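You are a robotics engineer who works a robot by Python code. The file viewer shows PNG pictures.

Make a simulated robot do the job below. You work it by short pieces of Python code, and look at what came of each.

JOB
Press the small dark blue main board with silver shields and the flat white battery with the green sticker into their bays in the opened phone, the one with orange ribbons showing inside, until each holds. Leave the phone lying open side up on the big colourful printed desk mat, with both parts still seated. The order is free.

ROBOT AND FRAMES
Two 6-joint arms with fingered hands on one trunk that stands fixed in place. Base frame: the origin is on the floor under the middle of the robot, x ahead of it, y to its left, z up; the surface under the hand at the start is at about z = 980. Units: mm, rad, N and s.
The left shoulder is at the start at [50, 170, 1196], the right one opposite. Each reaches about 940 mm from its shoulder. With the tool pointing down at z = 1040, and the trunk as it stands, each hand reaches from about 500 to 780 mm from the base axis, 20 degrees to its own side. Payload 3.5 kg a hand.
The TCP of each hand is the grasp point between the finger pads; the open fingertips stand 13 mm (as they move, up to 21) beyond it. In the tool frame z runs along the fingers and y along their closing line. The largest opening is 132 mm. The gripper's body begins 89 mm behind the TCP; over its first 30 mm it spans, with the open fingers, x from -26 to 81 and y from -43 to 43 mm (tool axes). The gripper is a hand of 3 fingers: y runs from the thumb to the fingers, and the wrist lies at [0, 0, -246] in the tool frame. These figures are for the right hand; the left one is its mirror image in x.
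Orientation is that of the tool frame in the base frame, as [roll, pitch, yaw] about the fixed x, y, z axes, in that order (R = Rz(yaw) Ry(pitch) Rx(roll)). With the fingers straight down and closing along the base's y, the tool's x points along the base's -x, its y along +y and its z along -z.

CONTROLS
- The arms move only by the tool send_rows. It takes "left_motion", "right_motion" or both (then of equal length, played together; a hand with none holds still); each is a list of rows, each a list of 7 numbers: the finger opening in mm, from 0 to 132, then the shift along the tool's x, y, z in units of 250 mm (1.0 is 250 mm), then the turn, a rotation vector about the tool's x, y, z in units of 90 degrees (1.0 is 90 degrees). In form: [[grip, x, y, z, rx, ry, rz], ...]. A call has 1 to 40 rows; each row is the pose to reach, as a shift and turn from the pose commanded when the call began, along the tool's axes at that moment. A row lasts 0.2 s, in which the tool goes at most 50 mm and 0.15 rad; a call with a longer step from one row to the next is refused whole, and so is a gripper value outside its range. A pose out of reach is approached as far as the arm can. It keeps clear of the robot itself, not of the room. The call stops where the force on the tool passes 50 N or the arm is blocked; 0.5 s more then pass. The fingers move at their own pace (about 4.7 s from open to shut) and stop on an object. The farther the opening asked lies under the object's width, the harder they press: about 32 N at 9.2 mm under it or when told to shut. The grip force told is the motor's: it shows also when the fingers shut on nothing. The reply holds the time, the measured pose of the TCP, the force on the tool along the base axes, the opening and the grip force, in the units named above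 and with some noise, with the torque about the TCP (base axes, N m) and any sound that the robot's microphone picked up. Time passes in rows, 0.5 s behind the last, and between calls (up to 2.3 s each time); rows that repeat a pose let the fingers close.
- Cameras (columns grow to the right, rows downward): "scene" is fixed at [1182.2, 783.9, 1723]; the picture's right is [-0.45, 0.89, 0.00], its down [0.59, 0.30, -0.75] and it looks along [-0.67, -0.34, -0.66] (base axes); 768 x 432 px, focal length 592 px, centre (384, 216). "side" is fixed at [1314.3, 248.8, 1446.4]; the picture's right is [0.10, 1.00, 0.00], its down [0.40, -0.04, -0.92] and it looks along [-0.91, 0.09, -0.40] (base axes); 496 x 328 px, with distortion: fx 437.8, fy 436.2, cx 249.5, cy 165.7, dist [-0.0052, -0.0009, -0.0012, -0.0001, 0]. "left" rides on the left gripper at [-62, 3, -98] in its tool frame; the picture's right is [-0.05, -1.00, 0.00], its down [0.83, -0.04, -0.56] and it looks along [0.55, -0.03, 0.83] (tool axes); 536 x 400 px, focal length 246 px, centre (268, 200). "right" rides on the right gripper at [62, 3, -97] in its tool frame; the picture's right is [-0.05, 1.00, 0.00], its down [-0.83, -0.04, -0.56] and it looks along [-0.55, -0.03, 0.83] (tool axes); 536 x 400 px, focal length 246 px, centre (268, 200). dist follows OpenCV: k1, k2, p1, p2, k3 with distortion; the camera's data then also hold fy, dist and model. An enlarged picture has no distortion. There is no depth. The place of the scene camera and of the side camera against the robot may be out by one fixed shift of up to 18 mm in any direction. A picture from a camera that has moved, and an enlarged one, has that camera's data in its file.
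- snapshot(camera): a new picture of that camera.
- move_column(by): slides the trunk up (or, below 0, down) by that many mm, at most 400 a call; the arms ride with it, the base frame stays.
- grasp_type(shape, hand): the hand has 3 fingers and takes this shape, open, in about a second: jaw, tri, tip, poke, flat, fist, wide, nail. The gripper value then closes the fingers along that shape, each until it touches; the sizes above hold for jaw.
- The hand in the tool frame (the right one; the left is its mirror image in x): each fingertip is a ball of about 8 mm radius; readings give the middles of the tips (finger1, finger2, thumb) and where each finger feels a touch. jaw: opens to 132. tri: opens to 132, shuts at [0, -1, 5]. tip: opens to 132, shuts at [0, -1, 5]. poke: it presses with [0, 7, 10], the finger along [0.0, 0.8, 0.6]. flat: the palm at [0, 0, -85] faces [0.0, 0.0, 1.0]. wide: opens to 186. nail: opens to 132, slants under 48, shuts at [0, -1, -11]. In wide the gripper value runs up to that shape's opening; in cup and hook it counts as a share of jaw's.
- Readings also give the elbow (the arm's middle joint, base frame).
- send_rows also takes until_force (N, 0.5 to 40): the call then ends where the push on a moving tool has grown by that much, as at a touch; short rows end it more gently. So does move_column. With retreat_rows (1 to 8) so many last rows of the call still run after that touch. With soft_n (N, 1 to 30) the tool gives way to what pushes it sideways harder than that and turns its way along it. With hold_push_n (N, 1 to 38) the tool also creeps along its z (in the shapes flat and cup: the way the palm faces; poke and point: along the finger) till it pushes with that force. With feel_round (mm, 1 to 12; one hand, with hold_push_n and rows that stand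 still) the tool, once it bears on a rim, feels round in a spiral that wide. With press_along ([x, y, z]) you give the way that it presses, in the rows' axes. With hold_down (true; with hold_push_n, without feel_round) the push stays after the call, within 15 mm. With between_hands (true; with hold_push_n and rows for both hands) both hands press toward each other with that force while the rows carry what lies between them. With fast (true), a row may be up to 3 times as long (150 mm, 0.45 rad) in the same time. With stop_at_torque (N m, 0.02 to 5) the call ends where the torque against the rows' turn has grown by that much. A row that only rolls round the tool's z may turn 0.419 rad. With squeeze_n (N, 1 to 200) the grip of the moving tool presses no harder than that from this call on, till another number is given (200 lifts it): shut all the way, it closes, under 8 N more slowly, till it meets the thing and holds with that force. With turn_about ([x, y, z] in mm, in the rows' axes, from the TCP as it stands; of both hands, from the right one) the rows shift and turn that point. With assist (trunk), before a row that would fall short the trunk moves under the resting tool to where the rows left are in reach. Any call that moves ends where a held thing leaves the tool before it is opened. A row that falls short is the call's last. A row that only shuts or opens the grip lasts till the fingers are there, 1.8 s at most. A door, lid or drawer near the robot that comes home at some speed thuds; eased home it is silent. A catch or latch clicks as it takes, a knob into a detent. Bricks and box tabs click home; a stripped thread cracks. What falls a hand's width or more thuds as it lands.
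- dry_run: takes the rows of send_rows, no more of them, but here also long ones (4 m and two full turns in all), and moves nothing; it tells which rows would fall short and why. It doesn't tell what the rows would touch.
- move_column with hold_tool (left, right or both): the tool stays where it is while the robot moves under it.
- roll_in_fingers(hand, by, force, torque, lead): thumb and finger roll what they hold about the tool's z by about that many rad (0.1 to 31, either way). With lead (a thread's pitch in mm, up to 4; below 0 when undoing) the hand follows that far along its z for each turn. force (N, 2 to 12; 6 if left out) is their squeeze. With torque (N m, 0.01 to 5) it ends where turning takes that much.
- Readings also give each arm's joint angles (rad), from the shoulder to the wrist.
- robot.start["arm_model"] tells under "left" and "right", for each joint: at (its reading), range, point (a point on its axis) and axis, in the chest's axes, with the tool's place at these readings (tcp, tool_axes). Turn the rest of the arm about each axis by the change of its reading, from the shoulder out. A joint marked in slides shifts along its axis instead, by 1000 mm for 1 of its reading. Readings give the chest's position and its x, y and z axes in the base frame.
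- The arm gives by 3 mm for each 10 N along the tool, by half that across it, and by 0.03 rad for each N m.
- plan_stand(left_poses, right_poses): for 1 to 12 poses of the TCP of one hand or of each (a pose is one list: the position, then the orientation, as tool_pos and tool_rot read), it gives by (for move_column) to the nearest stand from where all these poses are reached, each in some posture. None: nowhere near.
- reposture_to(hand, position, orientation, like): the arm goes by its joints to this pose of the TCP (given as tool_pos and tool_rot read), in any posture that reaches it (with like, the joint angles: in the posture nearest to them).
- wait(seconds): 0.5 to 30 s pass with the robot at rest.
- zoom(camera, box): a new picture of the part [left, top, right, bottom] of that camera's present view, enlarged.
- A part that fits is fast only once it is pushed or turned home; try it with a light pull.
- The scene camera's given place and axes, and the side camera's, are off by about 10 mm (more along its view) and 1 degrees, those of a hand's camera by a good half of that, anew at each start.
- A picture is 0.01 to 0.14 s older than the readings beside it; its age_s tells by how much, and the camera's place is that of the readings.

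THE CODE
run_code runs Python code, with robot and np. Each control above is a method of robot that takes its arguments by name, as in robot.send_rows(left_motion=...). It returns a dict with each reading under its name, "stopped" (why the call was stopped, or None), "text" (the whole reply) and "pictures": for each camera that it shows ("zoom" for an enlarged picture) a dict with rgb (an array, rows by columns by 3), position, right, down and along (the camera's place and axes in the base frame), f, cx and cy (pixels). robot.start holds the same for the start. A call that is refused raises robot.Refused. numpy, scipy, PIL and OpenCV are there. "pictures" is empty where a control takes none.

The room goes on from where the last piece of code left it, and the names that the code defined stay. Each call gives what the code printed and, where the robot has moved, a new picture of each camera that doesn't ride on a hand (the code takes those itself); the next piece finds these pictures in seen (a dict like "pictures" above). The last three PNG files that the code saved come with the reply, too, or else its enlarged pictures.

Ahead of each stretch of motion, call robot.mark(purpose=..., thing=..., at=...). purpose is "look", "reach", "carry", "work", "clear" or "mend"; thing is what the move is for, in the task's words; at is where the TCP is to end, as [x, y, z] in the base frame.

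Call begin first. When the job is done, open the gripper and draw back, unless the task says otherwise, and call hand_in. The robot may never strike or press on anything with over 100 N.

Request:
begin()

```text
The code runs in /workdir/runs/start0.
time_s: 0.0
left_tool_pos: [374.0, 556.8, 1131.4]
left_tool_rot: [-3.141, 0.001, -3.14]
left_contact_force: [0.0, 0.3, -0.7]
left_ft_torque: [-0.03, -0.01, 0.02]
left_grip_width: 131.9
left_grip_force: 0.1
left_shape: jaw
left_fingertips: [[-11.4, 74.2, 5.1], [12.7, 73.7, 4.8], [0.2, -74.7, 4.2]]
left_joint angles: [0.871, 1.92, 0.0, 0.115, 0.0, -1.92, 0.7]
left_elbow: [312.8, 485.5, 1346.2]
right_tool_pos: [669.8, 35.2, 1132.5]
right_tool_rot: [3.14, 0.0, 3.139]
right_contact_force: [0.1, -0.9, -0.4]
right_ft_torque: [-0.03, 0.01, 0.01]
right_grip_width: 131.9
right_grip_force: 0.0
right_shape: jaw
right_fingertips: [[11.8, 72.9, 5.4], [-11.6, 73.8, 5.0], [-0.5, -75.0, 3.7]]
right_joint angles: [-0.318, 1.845, 0.0, 0.258, 0.0, -1.845, -1.253]
right_elbow: [577.9, 4.8, 1352.1]
trunk travel left (down, up): [-681.0, 29.0]
chest position: [-0.4, 0.5, 1195.5]
chest axes: [[1.0, 0.0004, -0.0001], [-0.0004, 1.0, -0.0007], [0.0001, 0.0007, 1.0]]
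at 0 s; pictures: scene, side
```

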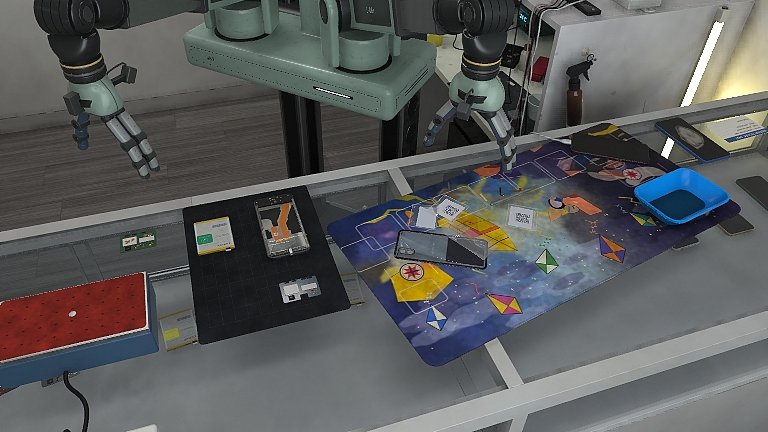

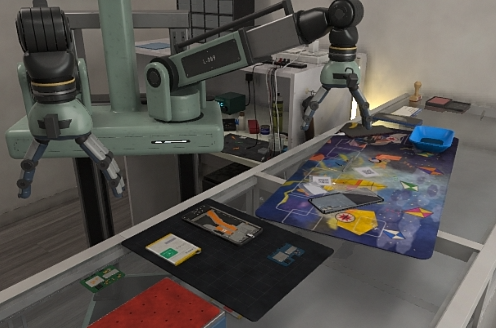

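```python
from PIL import Image
import json
print(robot.start.keys())
def save(p,name,scale=1):
    im=Image.fromarray(np.asarray(p['rgb']).astype(np.uint8))
    if scale!=1: im=im.resize((int(im.width*scale),int(im.height*scale)),Image.LANCZOS)
    im.save(name)
z1=robot.zoom(camera='scene',box=[170,170,370,350])['pictures']['zoom']
z2=robot.zoom(camera='side',box=[120,180,340,320])['pictures']['zoom']
z3=robot.zoom(camera='scene',box=[235,185,335,270])['pictures']['zoom']
for z in (z1,z2,z3): print({k:(v if k!='rgb' else v.shape) for k,v in z.items()})
save(z1,'z1.png');save(z2,'z2.png');save(z3,'z3.png')
print(robot.start['arm_model'])
```

```text
dict_keys(['stopped', 'text', 'time_s', 'left_tool_pos', 'left_tool_rot', 'left_contact_force', 'left_ft_torque', 'left_grip_width', 'left_grip_force', 'left_shape', 'left_fingertips', 'left_joint angles', 'left_elbow', 'right_tool_pos', 'right_tool_rot', 'right_contact_force', 'right_ft_torque', 'right_grip_width', 'right_grip_force', 'right_shape', 'right_fingertips', 'right_joint angles', 'right_elbow', 'trunk travel left (down, up)', 'chest position', 'chest axes', 'pictures', 'arm_model'])
{'position': array([1182.2,  783.9, 1723. ]), 'right': array([-0.454,  0.891,  0.   ]), 'down': array([ 0.59  ,  0.3006, -0.7494]), 'along': array([-0.6677, -0.3402, -0.6621]), 'f': 1420.2, 'cx': 657.6, 'cy': 110.4, 'age_s': 0.044, 'rgb': (432, 768, 3)}
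{'position': array([1314.3,  248.8, 1446.4]), 'right': array([0.0985, 0.9951, 0.    ]), 'down': array([ 0.4014, -0.0397, -0.9151]), 'along': array([-0.9106,  0.0901, -0.4033]), 'f': 985.0, 'cx': 291.8, 'cy': -28.7, 'age_s': 0.021, 'rgb': (324, 496, 3)}
{'position': array([1182.2,  783.9, 1723. ]), 'right': array([-0.454,  0.891,  0.   ]), 'down': array([ 0.59  ,  0.3006, -0.7494]), 'along': array([-0.6677, -0.3402, -0.6621]), 'f': 3007.5, 'cx': 887.2, 'cy': 157.6, 'age_s': 0.044, 'rgb': (432, 768, 3)}
{'left': {'at': [0.87092, 1.92021, 0.00017, 0.11589, 0.00017, -1.92004, 0.70058], 'range': [[-1.8675, 1.8675], [0.66323, 2.40855], [0.0, 0.0], [0.0, 0.27925], [-2.86234, 2.86234], [-2.00713, 2.00713], [-3.00197, 3.00197]], 'point': [[49.9, 169.3, -129.2], [49.9, 169.2, 0.8], [231.5, 384.7, 103.7], [313.7, 482.3, 150.3], [313.7, 482.3, 150.3], [374.2, 554.1, 184.5], [374.2, 554.2, 119.5]], 'axis': [[-0.0001, -0.0007, 1.0], [0.7649, -0.6441, -0.0004], [0.0, 0.0, 0.0], [0.6052, 0.7184, 0.3429], [-0.6052, -0.7184, -0.3429], [0.7649, -0.6442, -0.0002], [-0.0004, -0.0007, 1.0]], 'slides': [False, False, False, True, False, False, False], 'tcp': [374.3, 554.3, -61.8], 'tool_axes': [[-1.0, -0.0006, -0.0004], [-0.0006, 1.0, 0.0007], [0.0004, 0.0007, -1.0]]}, 'right': {'at': [-0.31782, 1.84516, 0.0, 0.25744, 0.0, -1.84499, -1.25332], 'range': [[-1.8675, 1.8675], [0.66323, 2.40855], [0.0, 0.0], [0.0, 0.27925], [-2.86234, 2.86234], [-2.00713, 2.00713], [-3.00197, 3.00197]], 'point': [[49.9, -170.7, -129.4], [49.9, -170.8, 0.6], [324.2, -80.7, 81.9], [578.0, 2.8, 157.2], [578.0, 2.8, 157.2], [669.4, 32.8, 184.3], [669.4, 32.9, 119.3]], 'axis': [[0.0001, 0.0007, -1.0], [0.3124, -0.9499, -0.0006], [0.0, 0.0, 0.0], [0.9144, 0.3006, 0.2712], [0.9144, 0.3006, 0.2712], [0.3124, -0.9499, -0.0006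], [0.0002, 0.0007, -1.0]], 'slides': [False, False, False, True, False, False, False], 'tcp': [669.5, 33.0, -62.0], 'tool_axes': [[-1.0, -0.0003, -0.0002], [-0.0003, 1.0, 0.0007], [0.0002, 0.0007, -1.0]]}}
at 0 s; pictures: z1.png, z2.png, z3.png
```

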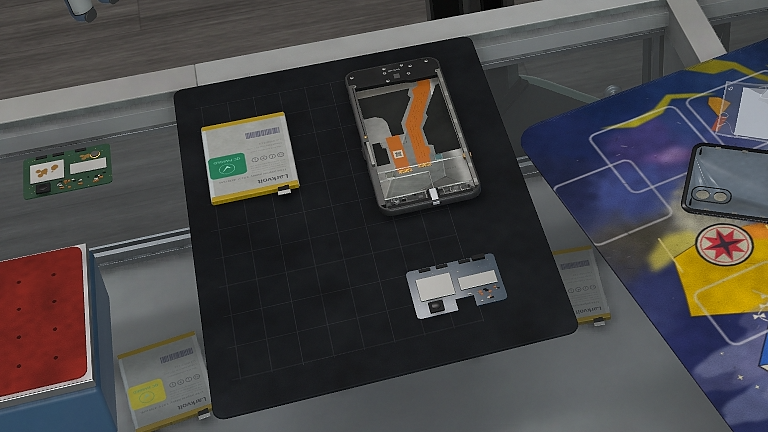

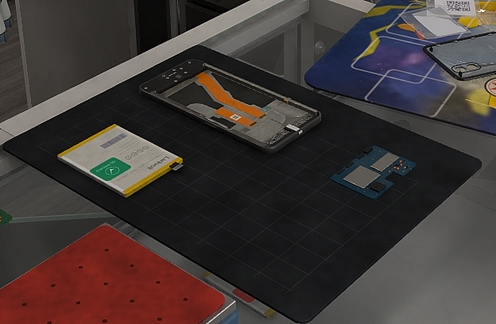

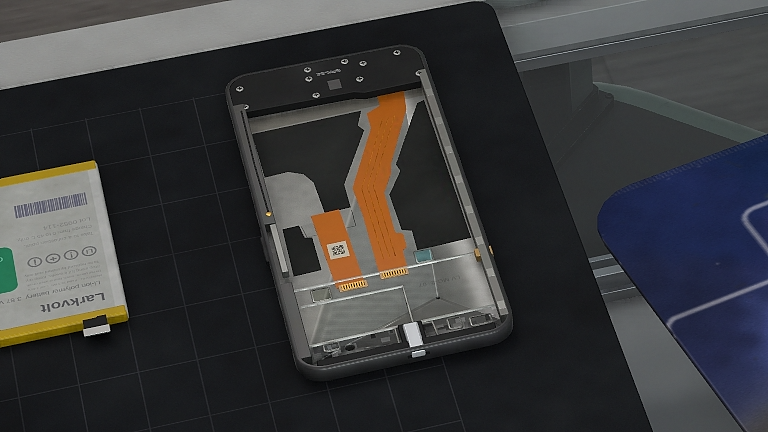

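```python
z4=robot.zoom(camera='scene',box=[260,265,340,315])['pictures']['zoom']
z5=robot.zoom(camera='scene',box=[180,208,250,262])['pictures']['zoom']
z6=robot.zoom(camera='scene',box=[250,220,320,265])['pictures']['zoom']
for z in (z4,z5,z6): print({k:(v if k!='rgb' else v.shape) for k,v in z.items()})
save(z4,'z1.png',1.5);save(z5,'z2.png',1.5);save(z6,'z3.png',1.5)
```

```text
{'position': array([1182.2,  783.9, 1723. ]), 'right': array([-0.454,  0.891,  0.   ]), 'down': array([ 0.59  ,  0.3006, -0.7494]), 'along': array([-0.6677, -0.3402, -0.6621]), 'f': 5112.7, 'cx': 1109.8, 'cy': -423.4, 'age_s': 0.044, 'rgb': (432, 768, 3)}
{'position': array([1182.2,  783.9, 1723. ]), 'right': array([-0.454,  0.891,  0.   ]), 'down': array([ 0.59  ,  0.3006, -0.7494]), 'along': array([-0.6677, -0.3402, -0.6621]), 'f': 4734.0, 'cx': 1736.0, 'cy': 64.0, 'age_s': 0.044, 'rgb': (432, 768, 3)}
{'position': array([1182.2,  783.9, 1723. ]), 'right': array([-0.454,  0.891,  0.   ]), 'down': array([ 0.59  ,  0.3006, -0.7494]), 'along': array([-0.6677, -0.3402, -0.6621]), 'f': 5680.8, 'cx': 1334.4, 'cy': -38.4, 'age_s': 0.044, 'rgb': (432, 768, 3)}
at 0 s; pictures: z1.png, z2.png, z3.png
```

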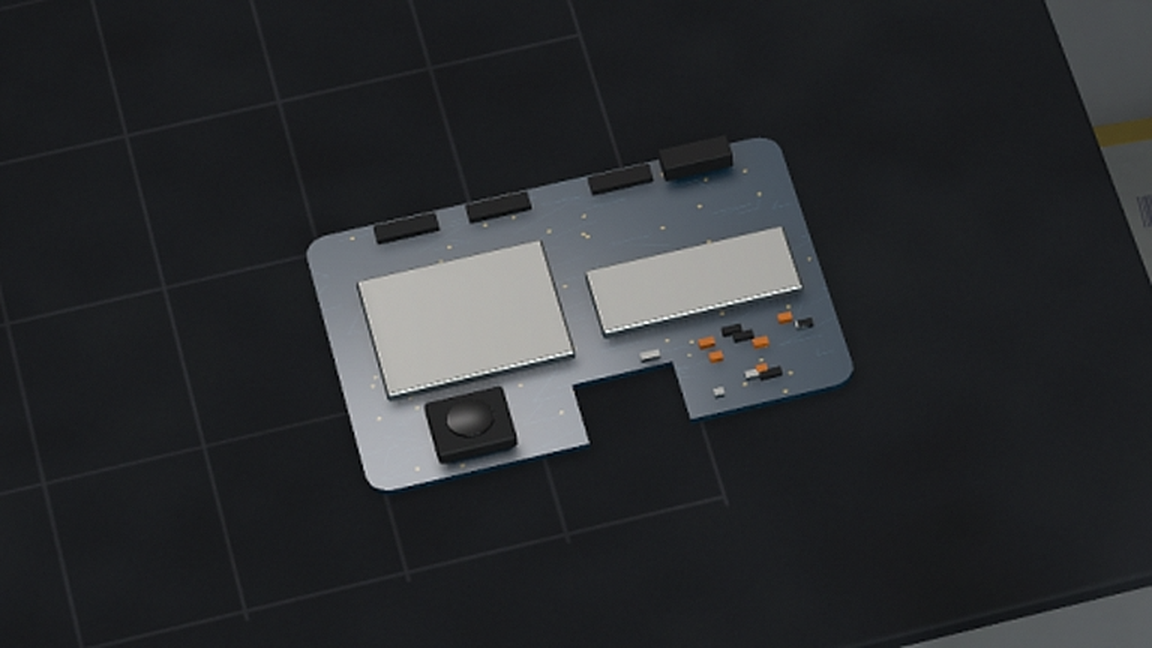

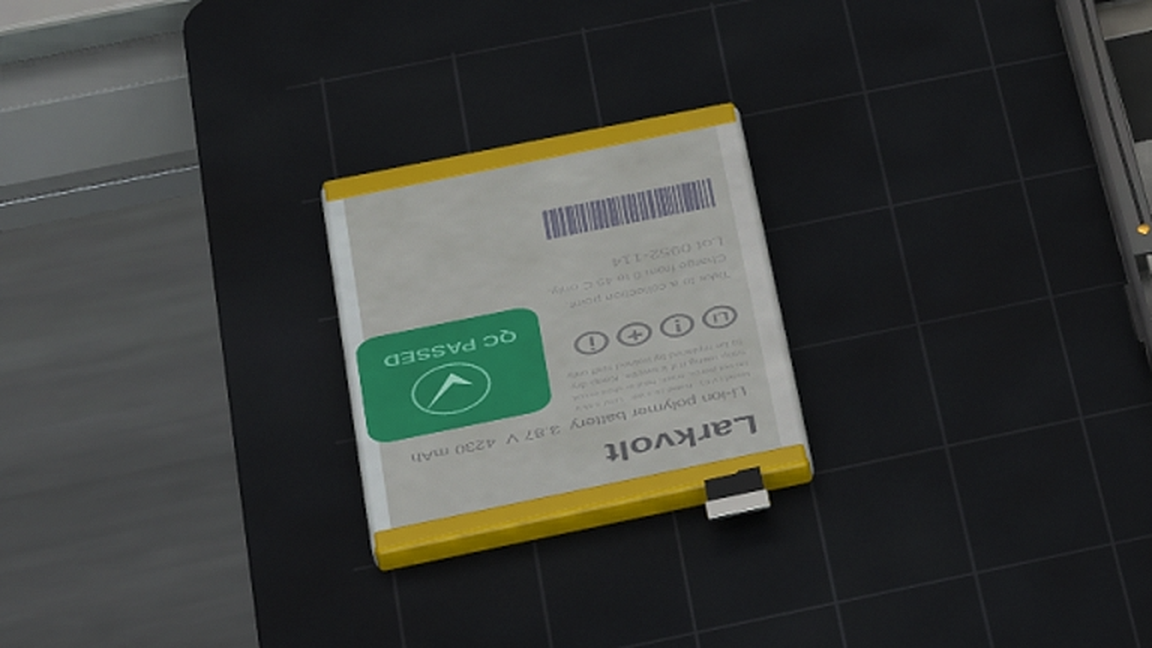

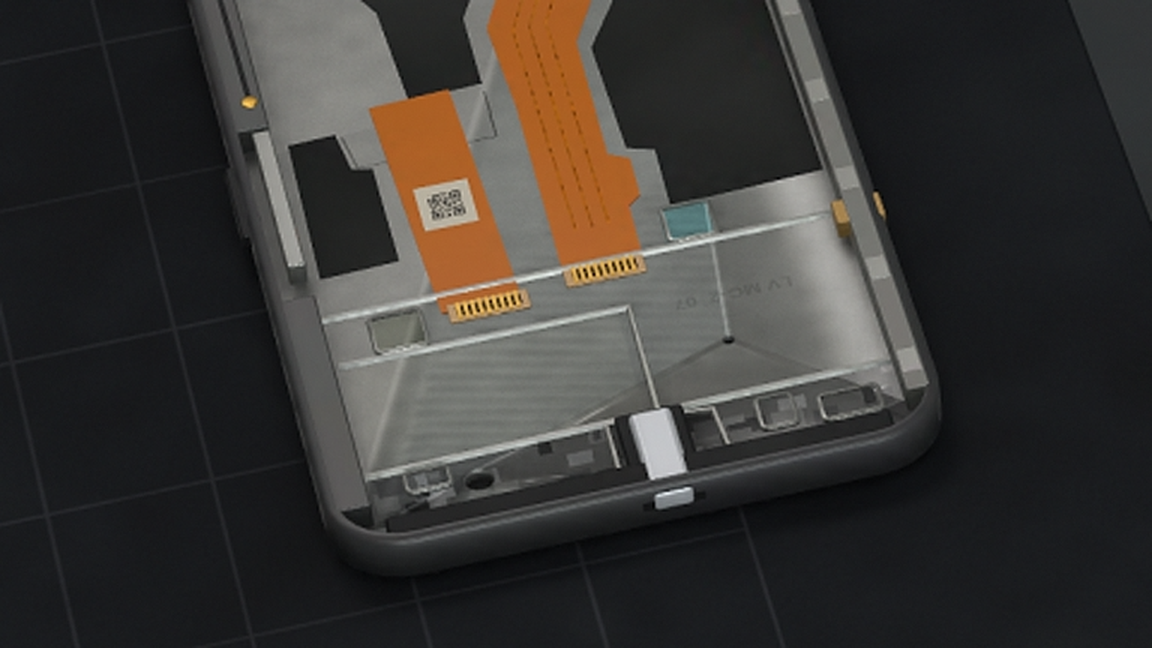

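```python
hl=robot.snapshot(camera='left')['pictures']['left']
hr=robot.snapshot(camera='right')['pictures']['right']
z7=robot.zoom(camera='scene',box=[320,130,760,380])['pictures']['zoom']
for z in (hl,hr,z7): print({k:(v if k!='rgb' else v.shape) for k,v in z.items()})
save(hl,'z1.png',2);save(hr,'z2.png',2);save(z7,'z3.png',1.5)
```

```text
{'position': array([ 435.5,  558.7, 1228.9]), 'right': array([ 0.053 , -0.9986, -0.    ]), 'down': array([-0.8306, -0.0442,  0.5551]), 'along': array([-0.5544, -0.0294, -0.8317]), 'f': 246.2, 'cx': 268.0, 'cy': 200.0, 'age_s': 0.034, 'rgb': (400, 536, 3)}
{'position': array([ 608. ,   37.9, 1229. ]), 'right': array([ 0.0517,  0.9987, -0.0011]), 'down': array([ 0.83  , -0.0424,  0.5561]), 'along': array([ 0.5554, -0.0296, -0.8311]), 'f': 246.2, 'cx': 268.0, 'cy': 200.0, 'age_s': 0.036, 'rgb': (400, 536, 3)}
{'position': array([1182.2,  783.9, 1723. ]), 'right': array([-0.454,  0.891,  0.   ]), 'down': array([ 0.59  ,  0.3006, -0.7494]), 'along': array([-0.6677, -0.3402, -0.6621]), 'f': 1022.5, 'cx': 114.4, 'cy': 148.6, 'age_s': 0.044, 'rgb': (432, 768, 3)}
at 0 s; pictures: z1.png, z2.png, z3.png
```

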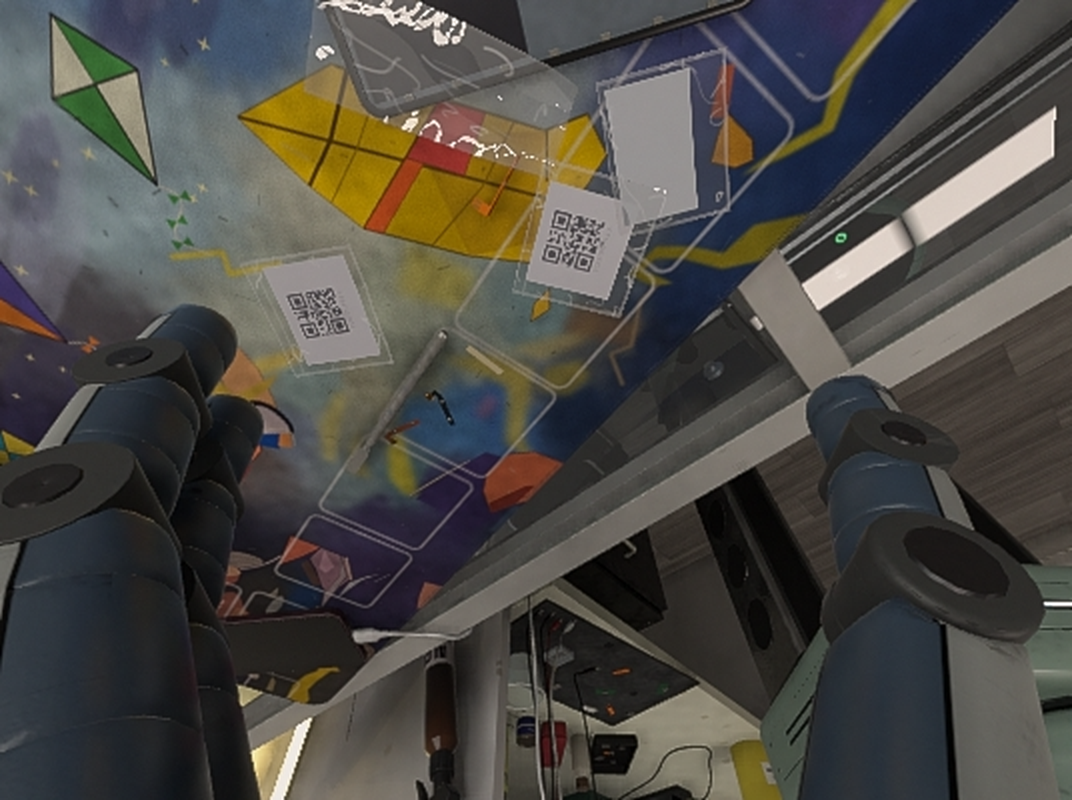

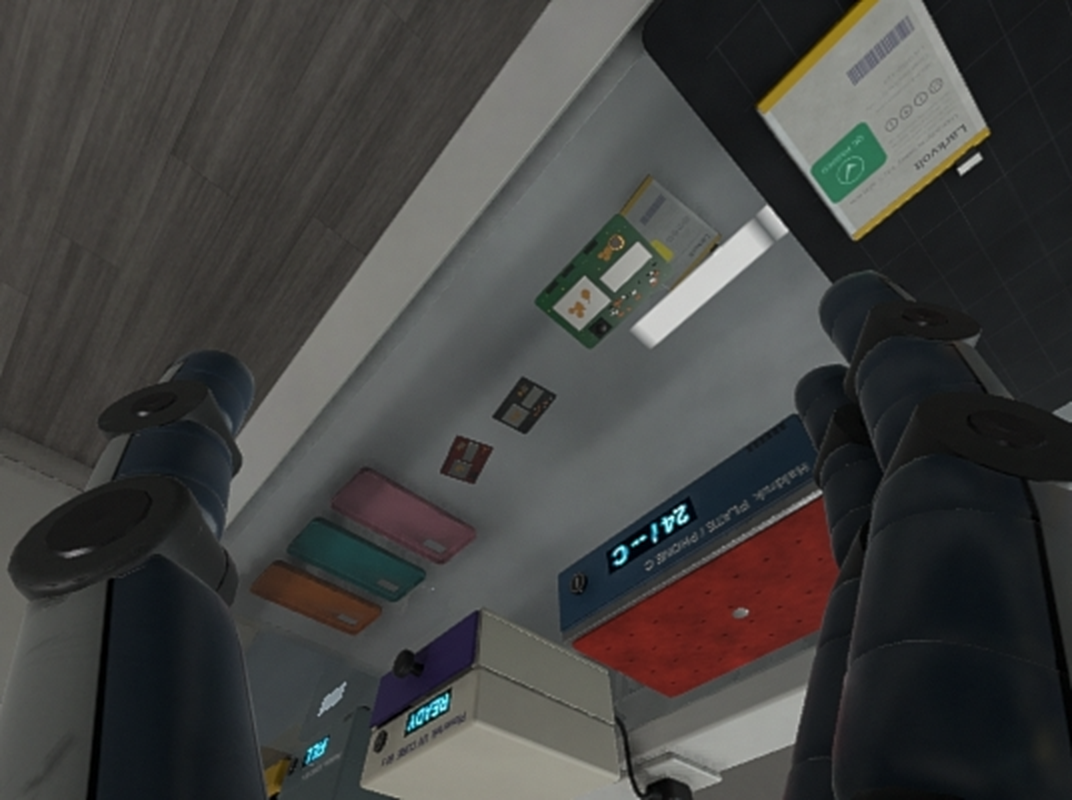

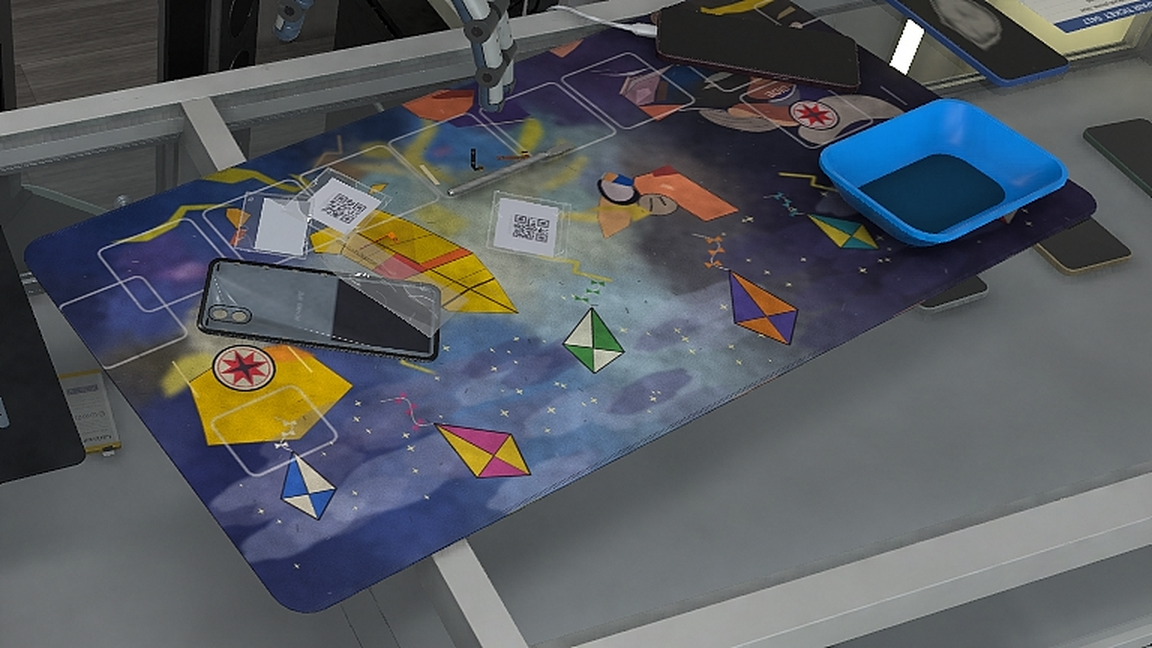

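```python
import cv2
from scipy.spatial.transform import Rotation as Rot
from PIL import ImageDraw
def ray(p,u,v):
    d=np.array(p['along'])+(u-p['cx'])/p['f']*np.array(p['right'])+(v-p['cy'])/p.get('fy',p['f'])*np.array(p['down'])
    return np.array(p['position'],float),d/np.linalg.norm(d)
def bp(p,u,v,z):
    o,d=ray(p,u,v); return o+d*(z-o[2])/d[2]
def proj(p,X):
    X=np.asarray(X,float)-np.array(p['position'])
    w=X@np.array(p['along'])
    return np.stack([p['cx']+p['f']*(X@np.array(p['right']))/w, p['cy']+p.get('fy',p['f'])*(X@np.array(p['down']))/w],-1)
def tri(obs):
    A=np.zeros((3,3));b=np.zeros(3)
    for p,u,v in obs:
        o,d=ray(p,u,v);M=np.eye(3)-np.outer(d,d);A+=M;b+=M@o
    X=np.linalg.solve(A,b)
    return X,[float(np.linalg.norm(np.cross(X-ray(p,u,v)[0],ray(p,u,v)[1]))) for p,u,v in obs]
def ortho(p,x0,x1,y0,y1,z,s=2,grid=50):
    # picture: up = +x, left = +y
    xs=x1-(np.arange(int((x1-x0)*s))+.5)/s; ys=y1-(np.arange(int((y1-y0)*s))+.5)/s
    X,Y=np.meshgrid(xs,ys,indexing='ij')
    uv=proj(p,np.stack([X,Y,np.full_like(X,z)],-1)).astype(np.float32)-0.5
    im=Image.fromarray(cv2.remap(np.asarray(p['rgb']).astype(np.uint8),uv[...,0],uv[...,1],cv2.INTER_CUBIC))
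    d=ImageDraw.Draw(im,'RGBA')
    if grid:
        for x in range(int(np.ceil(x0/grid)*grid),int(x1)+1,grid):
            d.line([(0,(x1-x)*s),(im.width,(x1-x)*s)],fill=(0,255,255,70));d.text((2,(x1-x)*s),str(x),fill=(255,255,0))
        for y in range(int(np.ceil(y0/grid)*grid),int(y1)+1,grid):
            d.line([((y1-y)*s,0),((y1-y)*s,im.height)],fill=(0,255,255,70));d.text(((y1-y)*s+2,2),str(y),fill=(255,255,0))
    return im
S0=robot.start['pictures']['scene']; D0=robot.start['pictures']['side']
ortho(S0,150,900,-50,950,982,1.2).save('z1.png')
ortho(D0,150,900,-50,950,982,1.2).save('z2.png')
# battery corners
print(tri([(z5,322/1.5,183/1.5),(z2,56,156),(hr,757/2,107/2)]))
print(tri([(z5,378/1.5,553/1.5),(z2,126,192),(hr,855/2,240/2)]))
print(tri([(z5,808/1.5,462/1.5),(z2,183,159),(hr,990/2,132/2)]))
for a,b,c in [((322,183),(56,156),(757,107)),((378,553),(126,192),(855,240)),((808,462),(183,159),(990,132))]:
    print(bp(z5,a[0]/1.5,a[1]/1.5,986),bp(z2,*b,986),bp(hr,c[0]/2,c[1]/2,986))
```

```text
(array([629.44744705, 122.39578514, 997.26408401]), [8.745255403959, 8.294220992012473, 5.954145552354051])
(array([685.53785505, 180.31890735, 996.46616756]), [7.974785060200715, 6.882326970782096, 4.930494203623689])
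(array([643.07888425, 222.93183153, 995.78776109]), [7.785769809248901, 8.037468006044856, 4.7078054466987265])
[617.25075861 100.07106376 986.        ] [626.44440593 124.21888905 986.        ] [625.70861941 130.68299495 986.        ]
[676.48842123 161.20345027 986.        ] [680.66195114 183.4903422  986.        ] [684.60577426 189.38211525 986.        ]
[632.69012267 205.36501445 986.        ] [640.8590712  226.97803529 986.        ] [640.40364492 233.68453957 986.        ]
at 0 s; pictures: z1.png, z2.png
```

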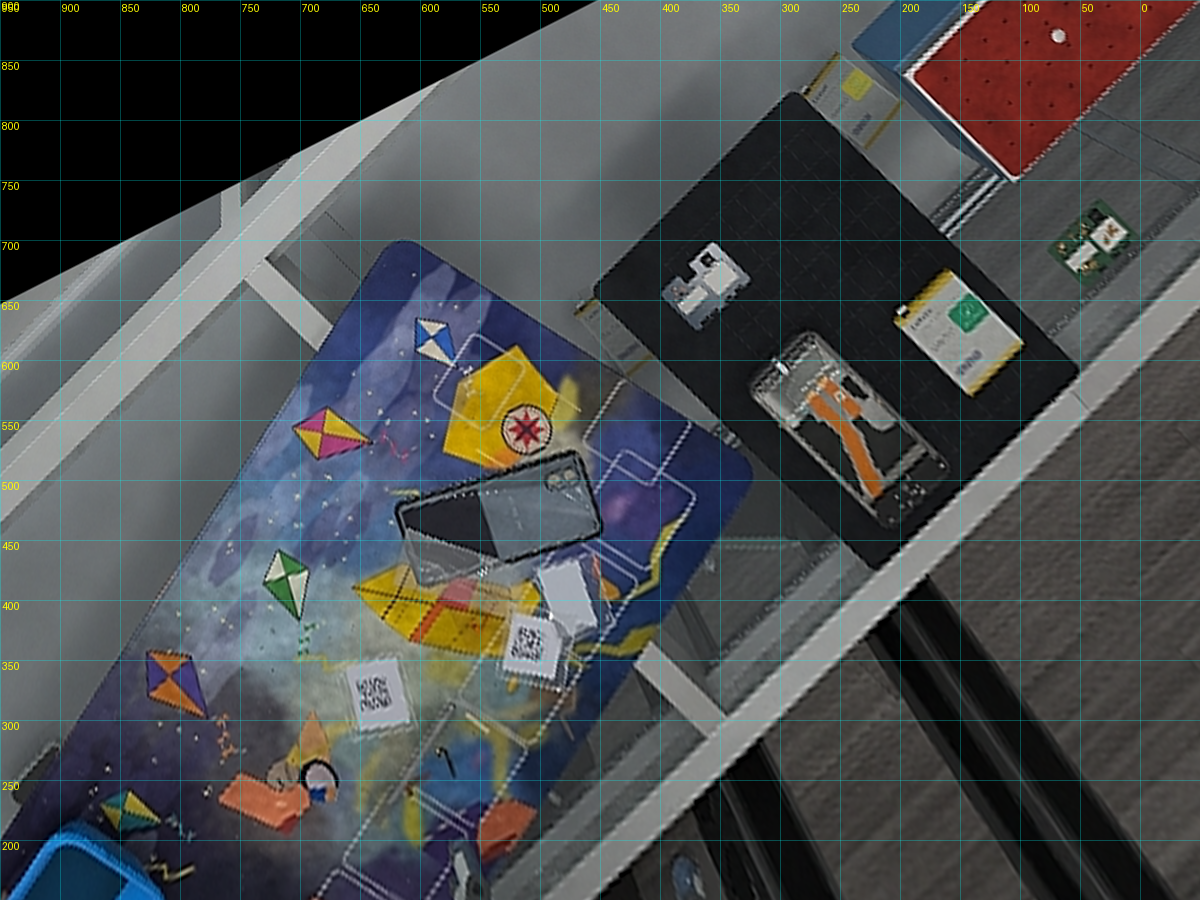

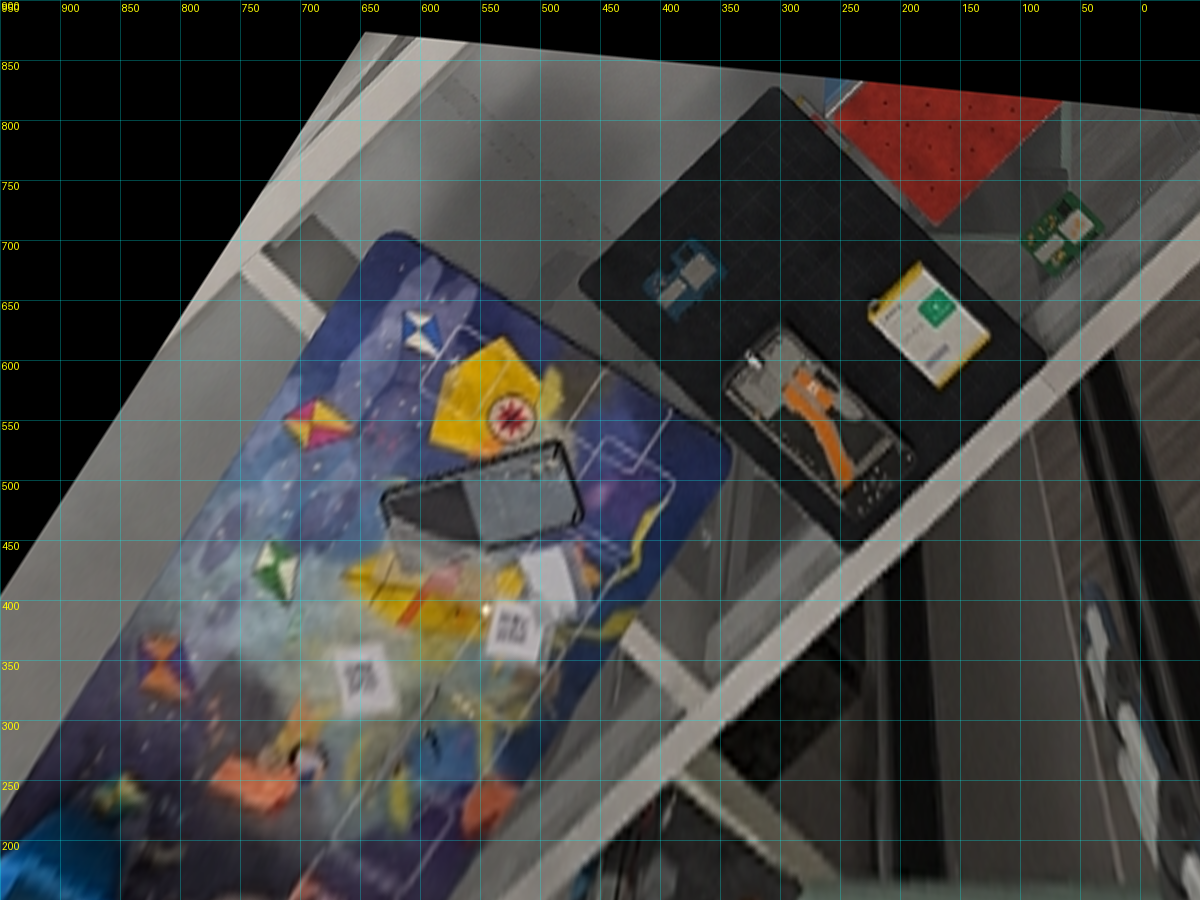

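```python
z8=robot.zoom(camera='side',box=[180,195,266,252])['pictures']['zoom']
z9=robot.zoom(camera='scene',box=[243,188,313,233])['pictures']['zoom']
z10=robot.zoom(camera='side',box=[255,233,317,274])['pictures']['zoom']
def saveg(p,name,scale=1,g=0.7):
    a=(255*(np.asarray(p['rgb'])/255.)**g).astype(np.uint8)
    im=Image.fromarray(a)
    if scale!=1: im=im.resize((int(im.width*scale),int(im.height*scale)),Image.LANCZOS)
    im.save(name)
saveg(z8,'z1.png',2.5);saveg(z9,'z2.png',1.5);saveg(z10,'z3.png',2)
```

```text
at 0 s; pictures: z1.png, z2.png, z3.png
```

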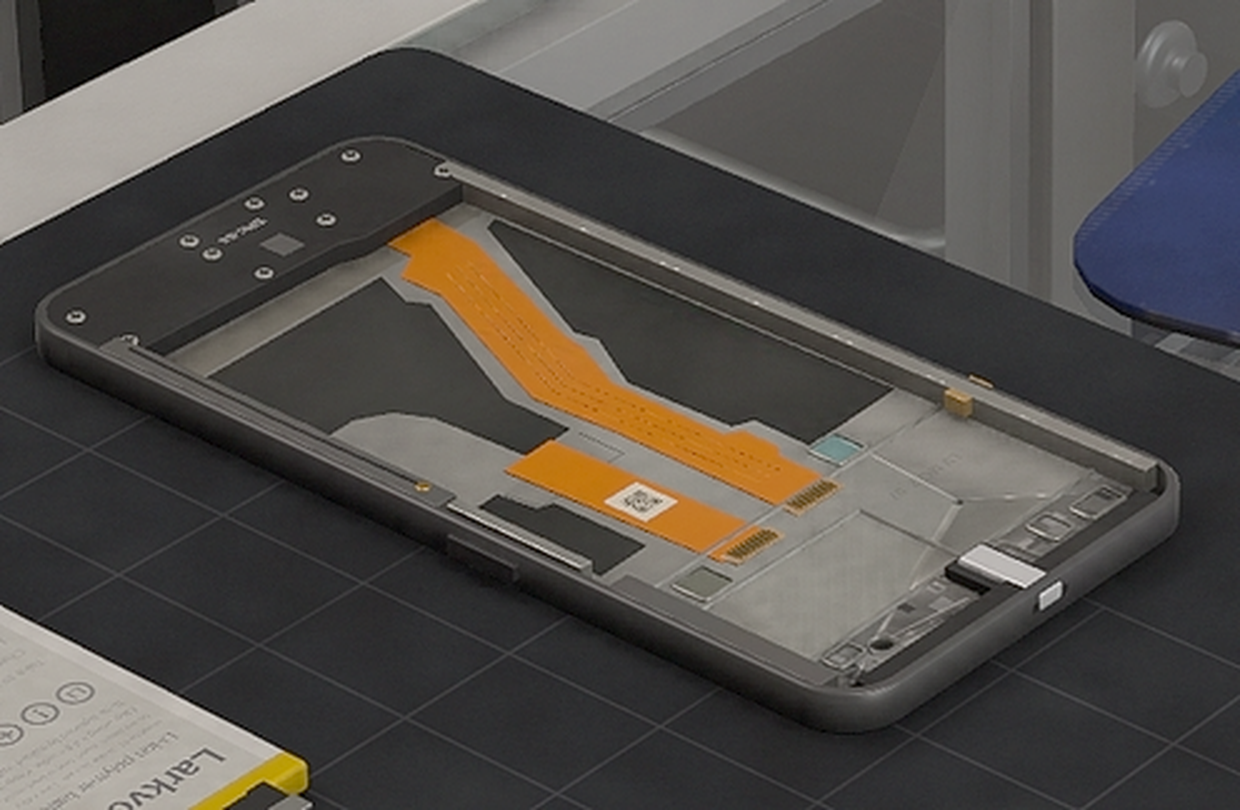

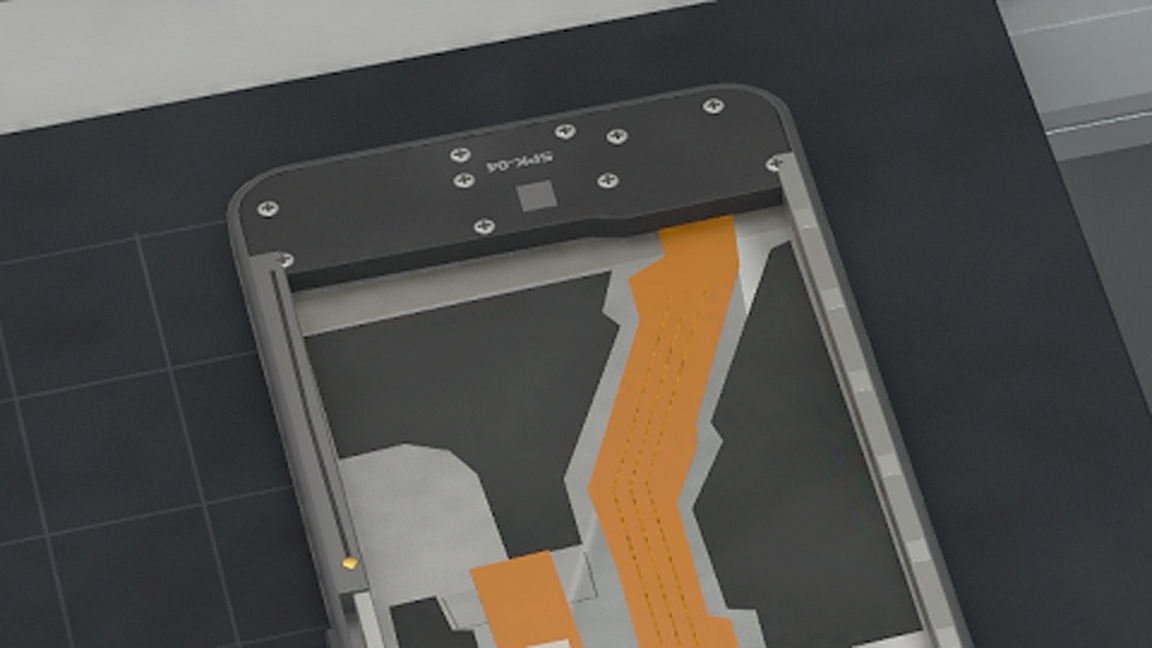

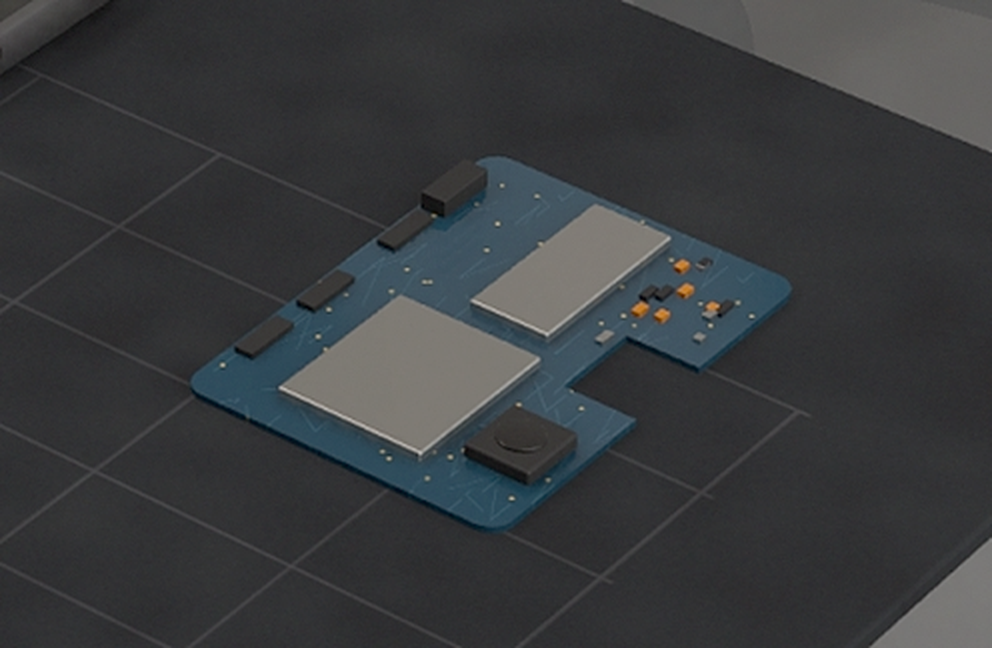

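```python
import time, pickle
SZ={'scene':(768,432),'side':(496,328),'left':(536,400),'right':(536,400)}
t=time.time()
for cam,box in [('side',[100,100,182,154]),('left',[100,100,189,166]),('left',[0,0,134,100]),('scene',[128,72,256,144])]:
    r=robot.zoom(camera=cam,box=box); z=r['pictures']['zoom']
    print(cam,{k:(v if k!='rgb' else v.shape) for k,v in z.items()},time.time()-t)
print(r.keys()); print(r['text'])
print({k:(v if k!='rgb' else v.shape) for k,v in D0.items()})
```

```text
side {'position': array([1314.3,  248.8, 1446.4]), 'right': array([0.0985, 0.9951, 0.    ]), 'down': array([ 0.4014, -0.0397, -0.9151]), 'along': array([-0.9106,  0.0901, -0.4033]), 'f': 2615.0, 'cx': 896.3, 'cy': 393.8, 'age_s': 0.021, 'rgb': (324, 496, 3)} 0.48572468757629395
left {'position': array([ 435.5,  558.7, 1228.9]), 'right': array([ 0.053 , -0.9986, -0.    ]), 'down': array([-0.8306, -0.0442,  0.5551]), 'along': array([-0.5544, -0.0294, -0.8317]), 'f': 1482.9, 'cx': 1011.8, 'cy': 603.5, 'age_s': 0.034, 'rgb': (400, 536, 3)} 0.970088005065918
left {'position': array([ 435.5,  558.7, 1228.9]), 'right': array([ 0.053 , -0.9986, -0.    ]), 'down': array([-0.8306, -0.0442,  0.5551]), 'along': array([-0.5544, -0.0294, -0.8317]), 'f': 984.9, 'cx': 1072.0, 'cy': 800.0, 'age_s': 0.034, 'rgb': (400, 536, 3)} 1.364546298980713
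scene {'position': array([1182.2,  783.9, 1723. ]), 'right': array([-0.454,  0.891,  0.   ]), 'down': array([ 0.59  ,  0.3006, -0.7494]), 'along': array([-0.6677, -0.3402, -0.6621]), 'f': 3550.5, 'cx': 1536.0, 'cy': 864.0, 'age_s': 0.044, 'rgb': (432, 768, 3)} 1.8775436878204346
dict_keys(['stopped', 'text', '6.00 times; it has an f, cx and cy of its own', 'pictures'])
6.00 times; it has an f, cx and cy of its own
{'position': array([1314.3,  248.8, 1446.4]), 'right': array([0.0985, 0.9951, 0.    ]), 'down': array([ 0.4014, -0.0397, -0.9151]), 'along': array([-0.9106,  0.0901, -0.4033]), 'f': 437.8, 'cx': 249.5, 'cy': 165.7, 'fy': 436.2, 'dist': array([-0.0052, -0.0009, -0.0012, -0.0001,  0.    ]), 'model': 'radial', 'age_s': 0.021, 'rgb': (328, 496, 3)}
at 0 s; pictures: 015_zoom.png, 016_zoom.png, 017_zoom.png
```

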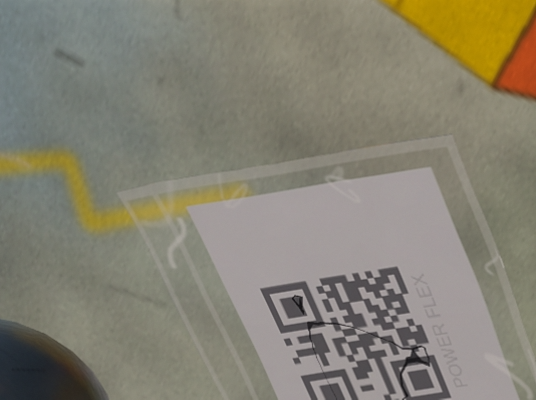

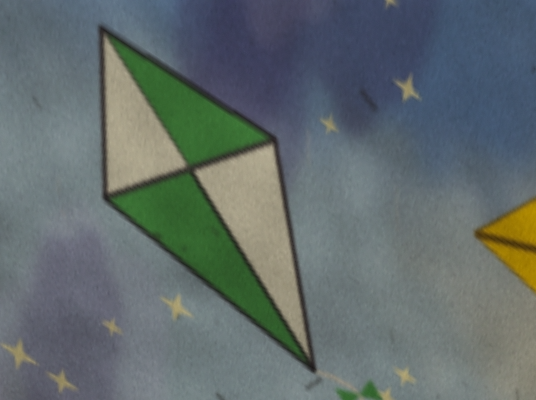

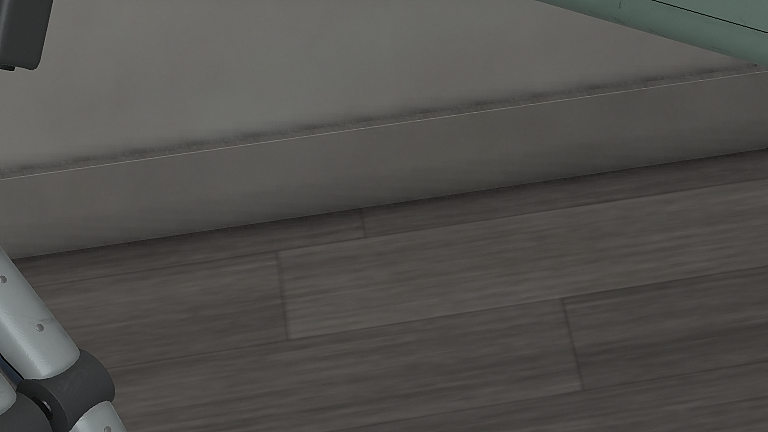

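```python
F0={'scene':(591.75,384,216),'side':(437.8,249.5,165.7),'left':(246.225,268,200),'right':(246.225,268,200)}
def mosaic(cam,box,k=6):
    W,H=SZ[cam]; f,cx,cy=F0[cam]
    tw,th=W/k,H/k
    l,t,r,b=box
    out=np.zeros((int((b-t)*k),int((r-l)*k),3),np.uint8)
    P={'f':f*k,'cx':(cx-l)*k,'cy':(cy-t)*k,'cam':cam}
    nx=max(1,int(np.ceil((r-l-2)/(tw-2)))); ny=max(1,int(np.ceil((b-t-2)/(th-2))))
    meta=[]
    for x in (np.linspace(l,r-tw,nx) if nx>1 else [(l+r-tw)/2]):
        for y in (np.linspace(t,b-th,ny) if ny>1 else [(t+b-th)/2]):
            x=min(max(x,0),W-tw);y=min(max(y,0),H-th)
            z=robot.zoom(camera=cam,box=[float(x),float(y),float(x+tw),float(y+th)])['pictures']['zoom']
            s=P['f']/z['f']
            M=np.array([[s,0,P['cx']-s*z['cx']+0.5*s-0.5],[0,s,P['cy']-s*z['cy']+0.5*s-0.5]])
            a=np.asarray(z['rgb']).astype(np.uint8)
            w=cv2.warpAffine(a,M,(out.shape[1],out.shape[0]),flags=cv2.INTER_CUBIC,borderMode=cv2.BORDER_REPLICATE)
            m=cv2.warpAffine(np.ones(a.shape[:2],np.uint8),M,(out.shape[1],out.shape[0]),flags=cv2.INTER_NEAREST)
            out[m>0]=w[m>0]; meta.append(z)
    for key in ('position','right','down','along'): P[key]=np.mean([z[key] for z in meta],0)
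    P['rgb']=out
    return P
t=time.time()
MS=mosaic('scene',[100,20,680,375],6)
MD=mosaic('side',[10,70,470,328],6)
ML0=mosaic('left',[0,0,536,400],4)
MR0=mosaic('right',[0,0,536,400],4)
print(time.time()-t)
pickle.dump((MS,MD,ML0,MR0),open('m0.pkl','wb'))
save(MS,'z1.png',0.4);save(MD,'z2.png',0.5);save(ML0,'z3.png',0.6)
```

```text
74.94242286682129
at 0 s; pictures: z1.png, z2.png, z3.png
```

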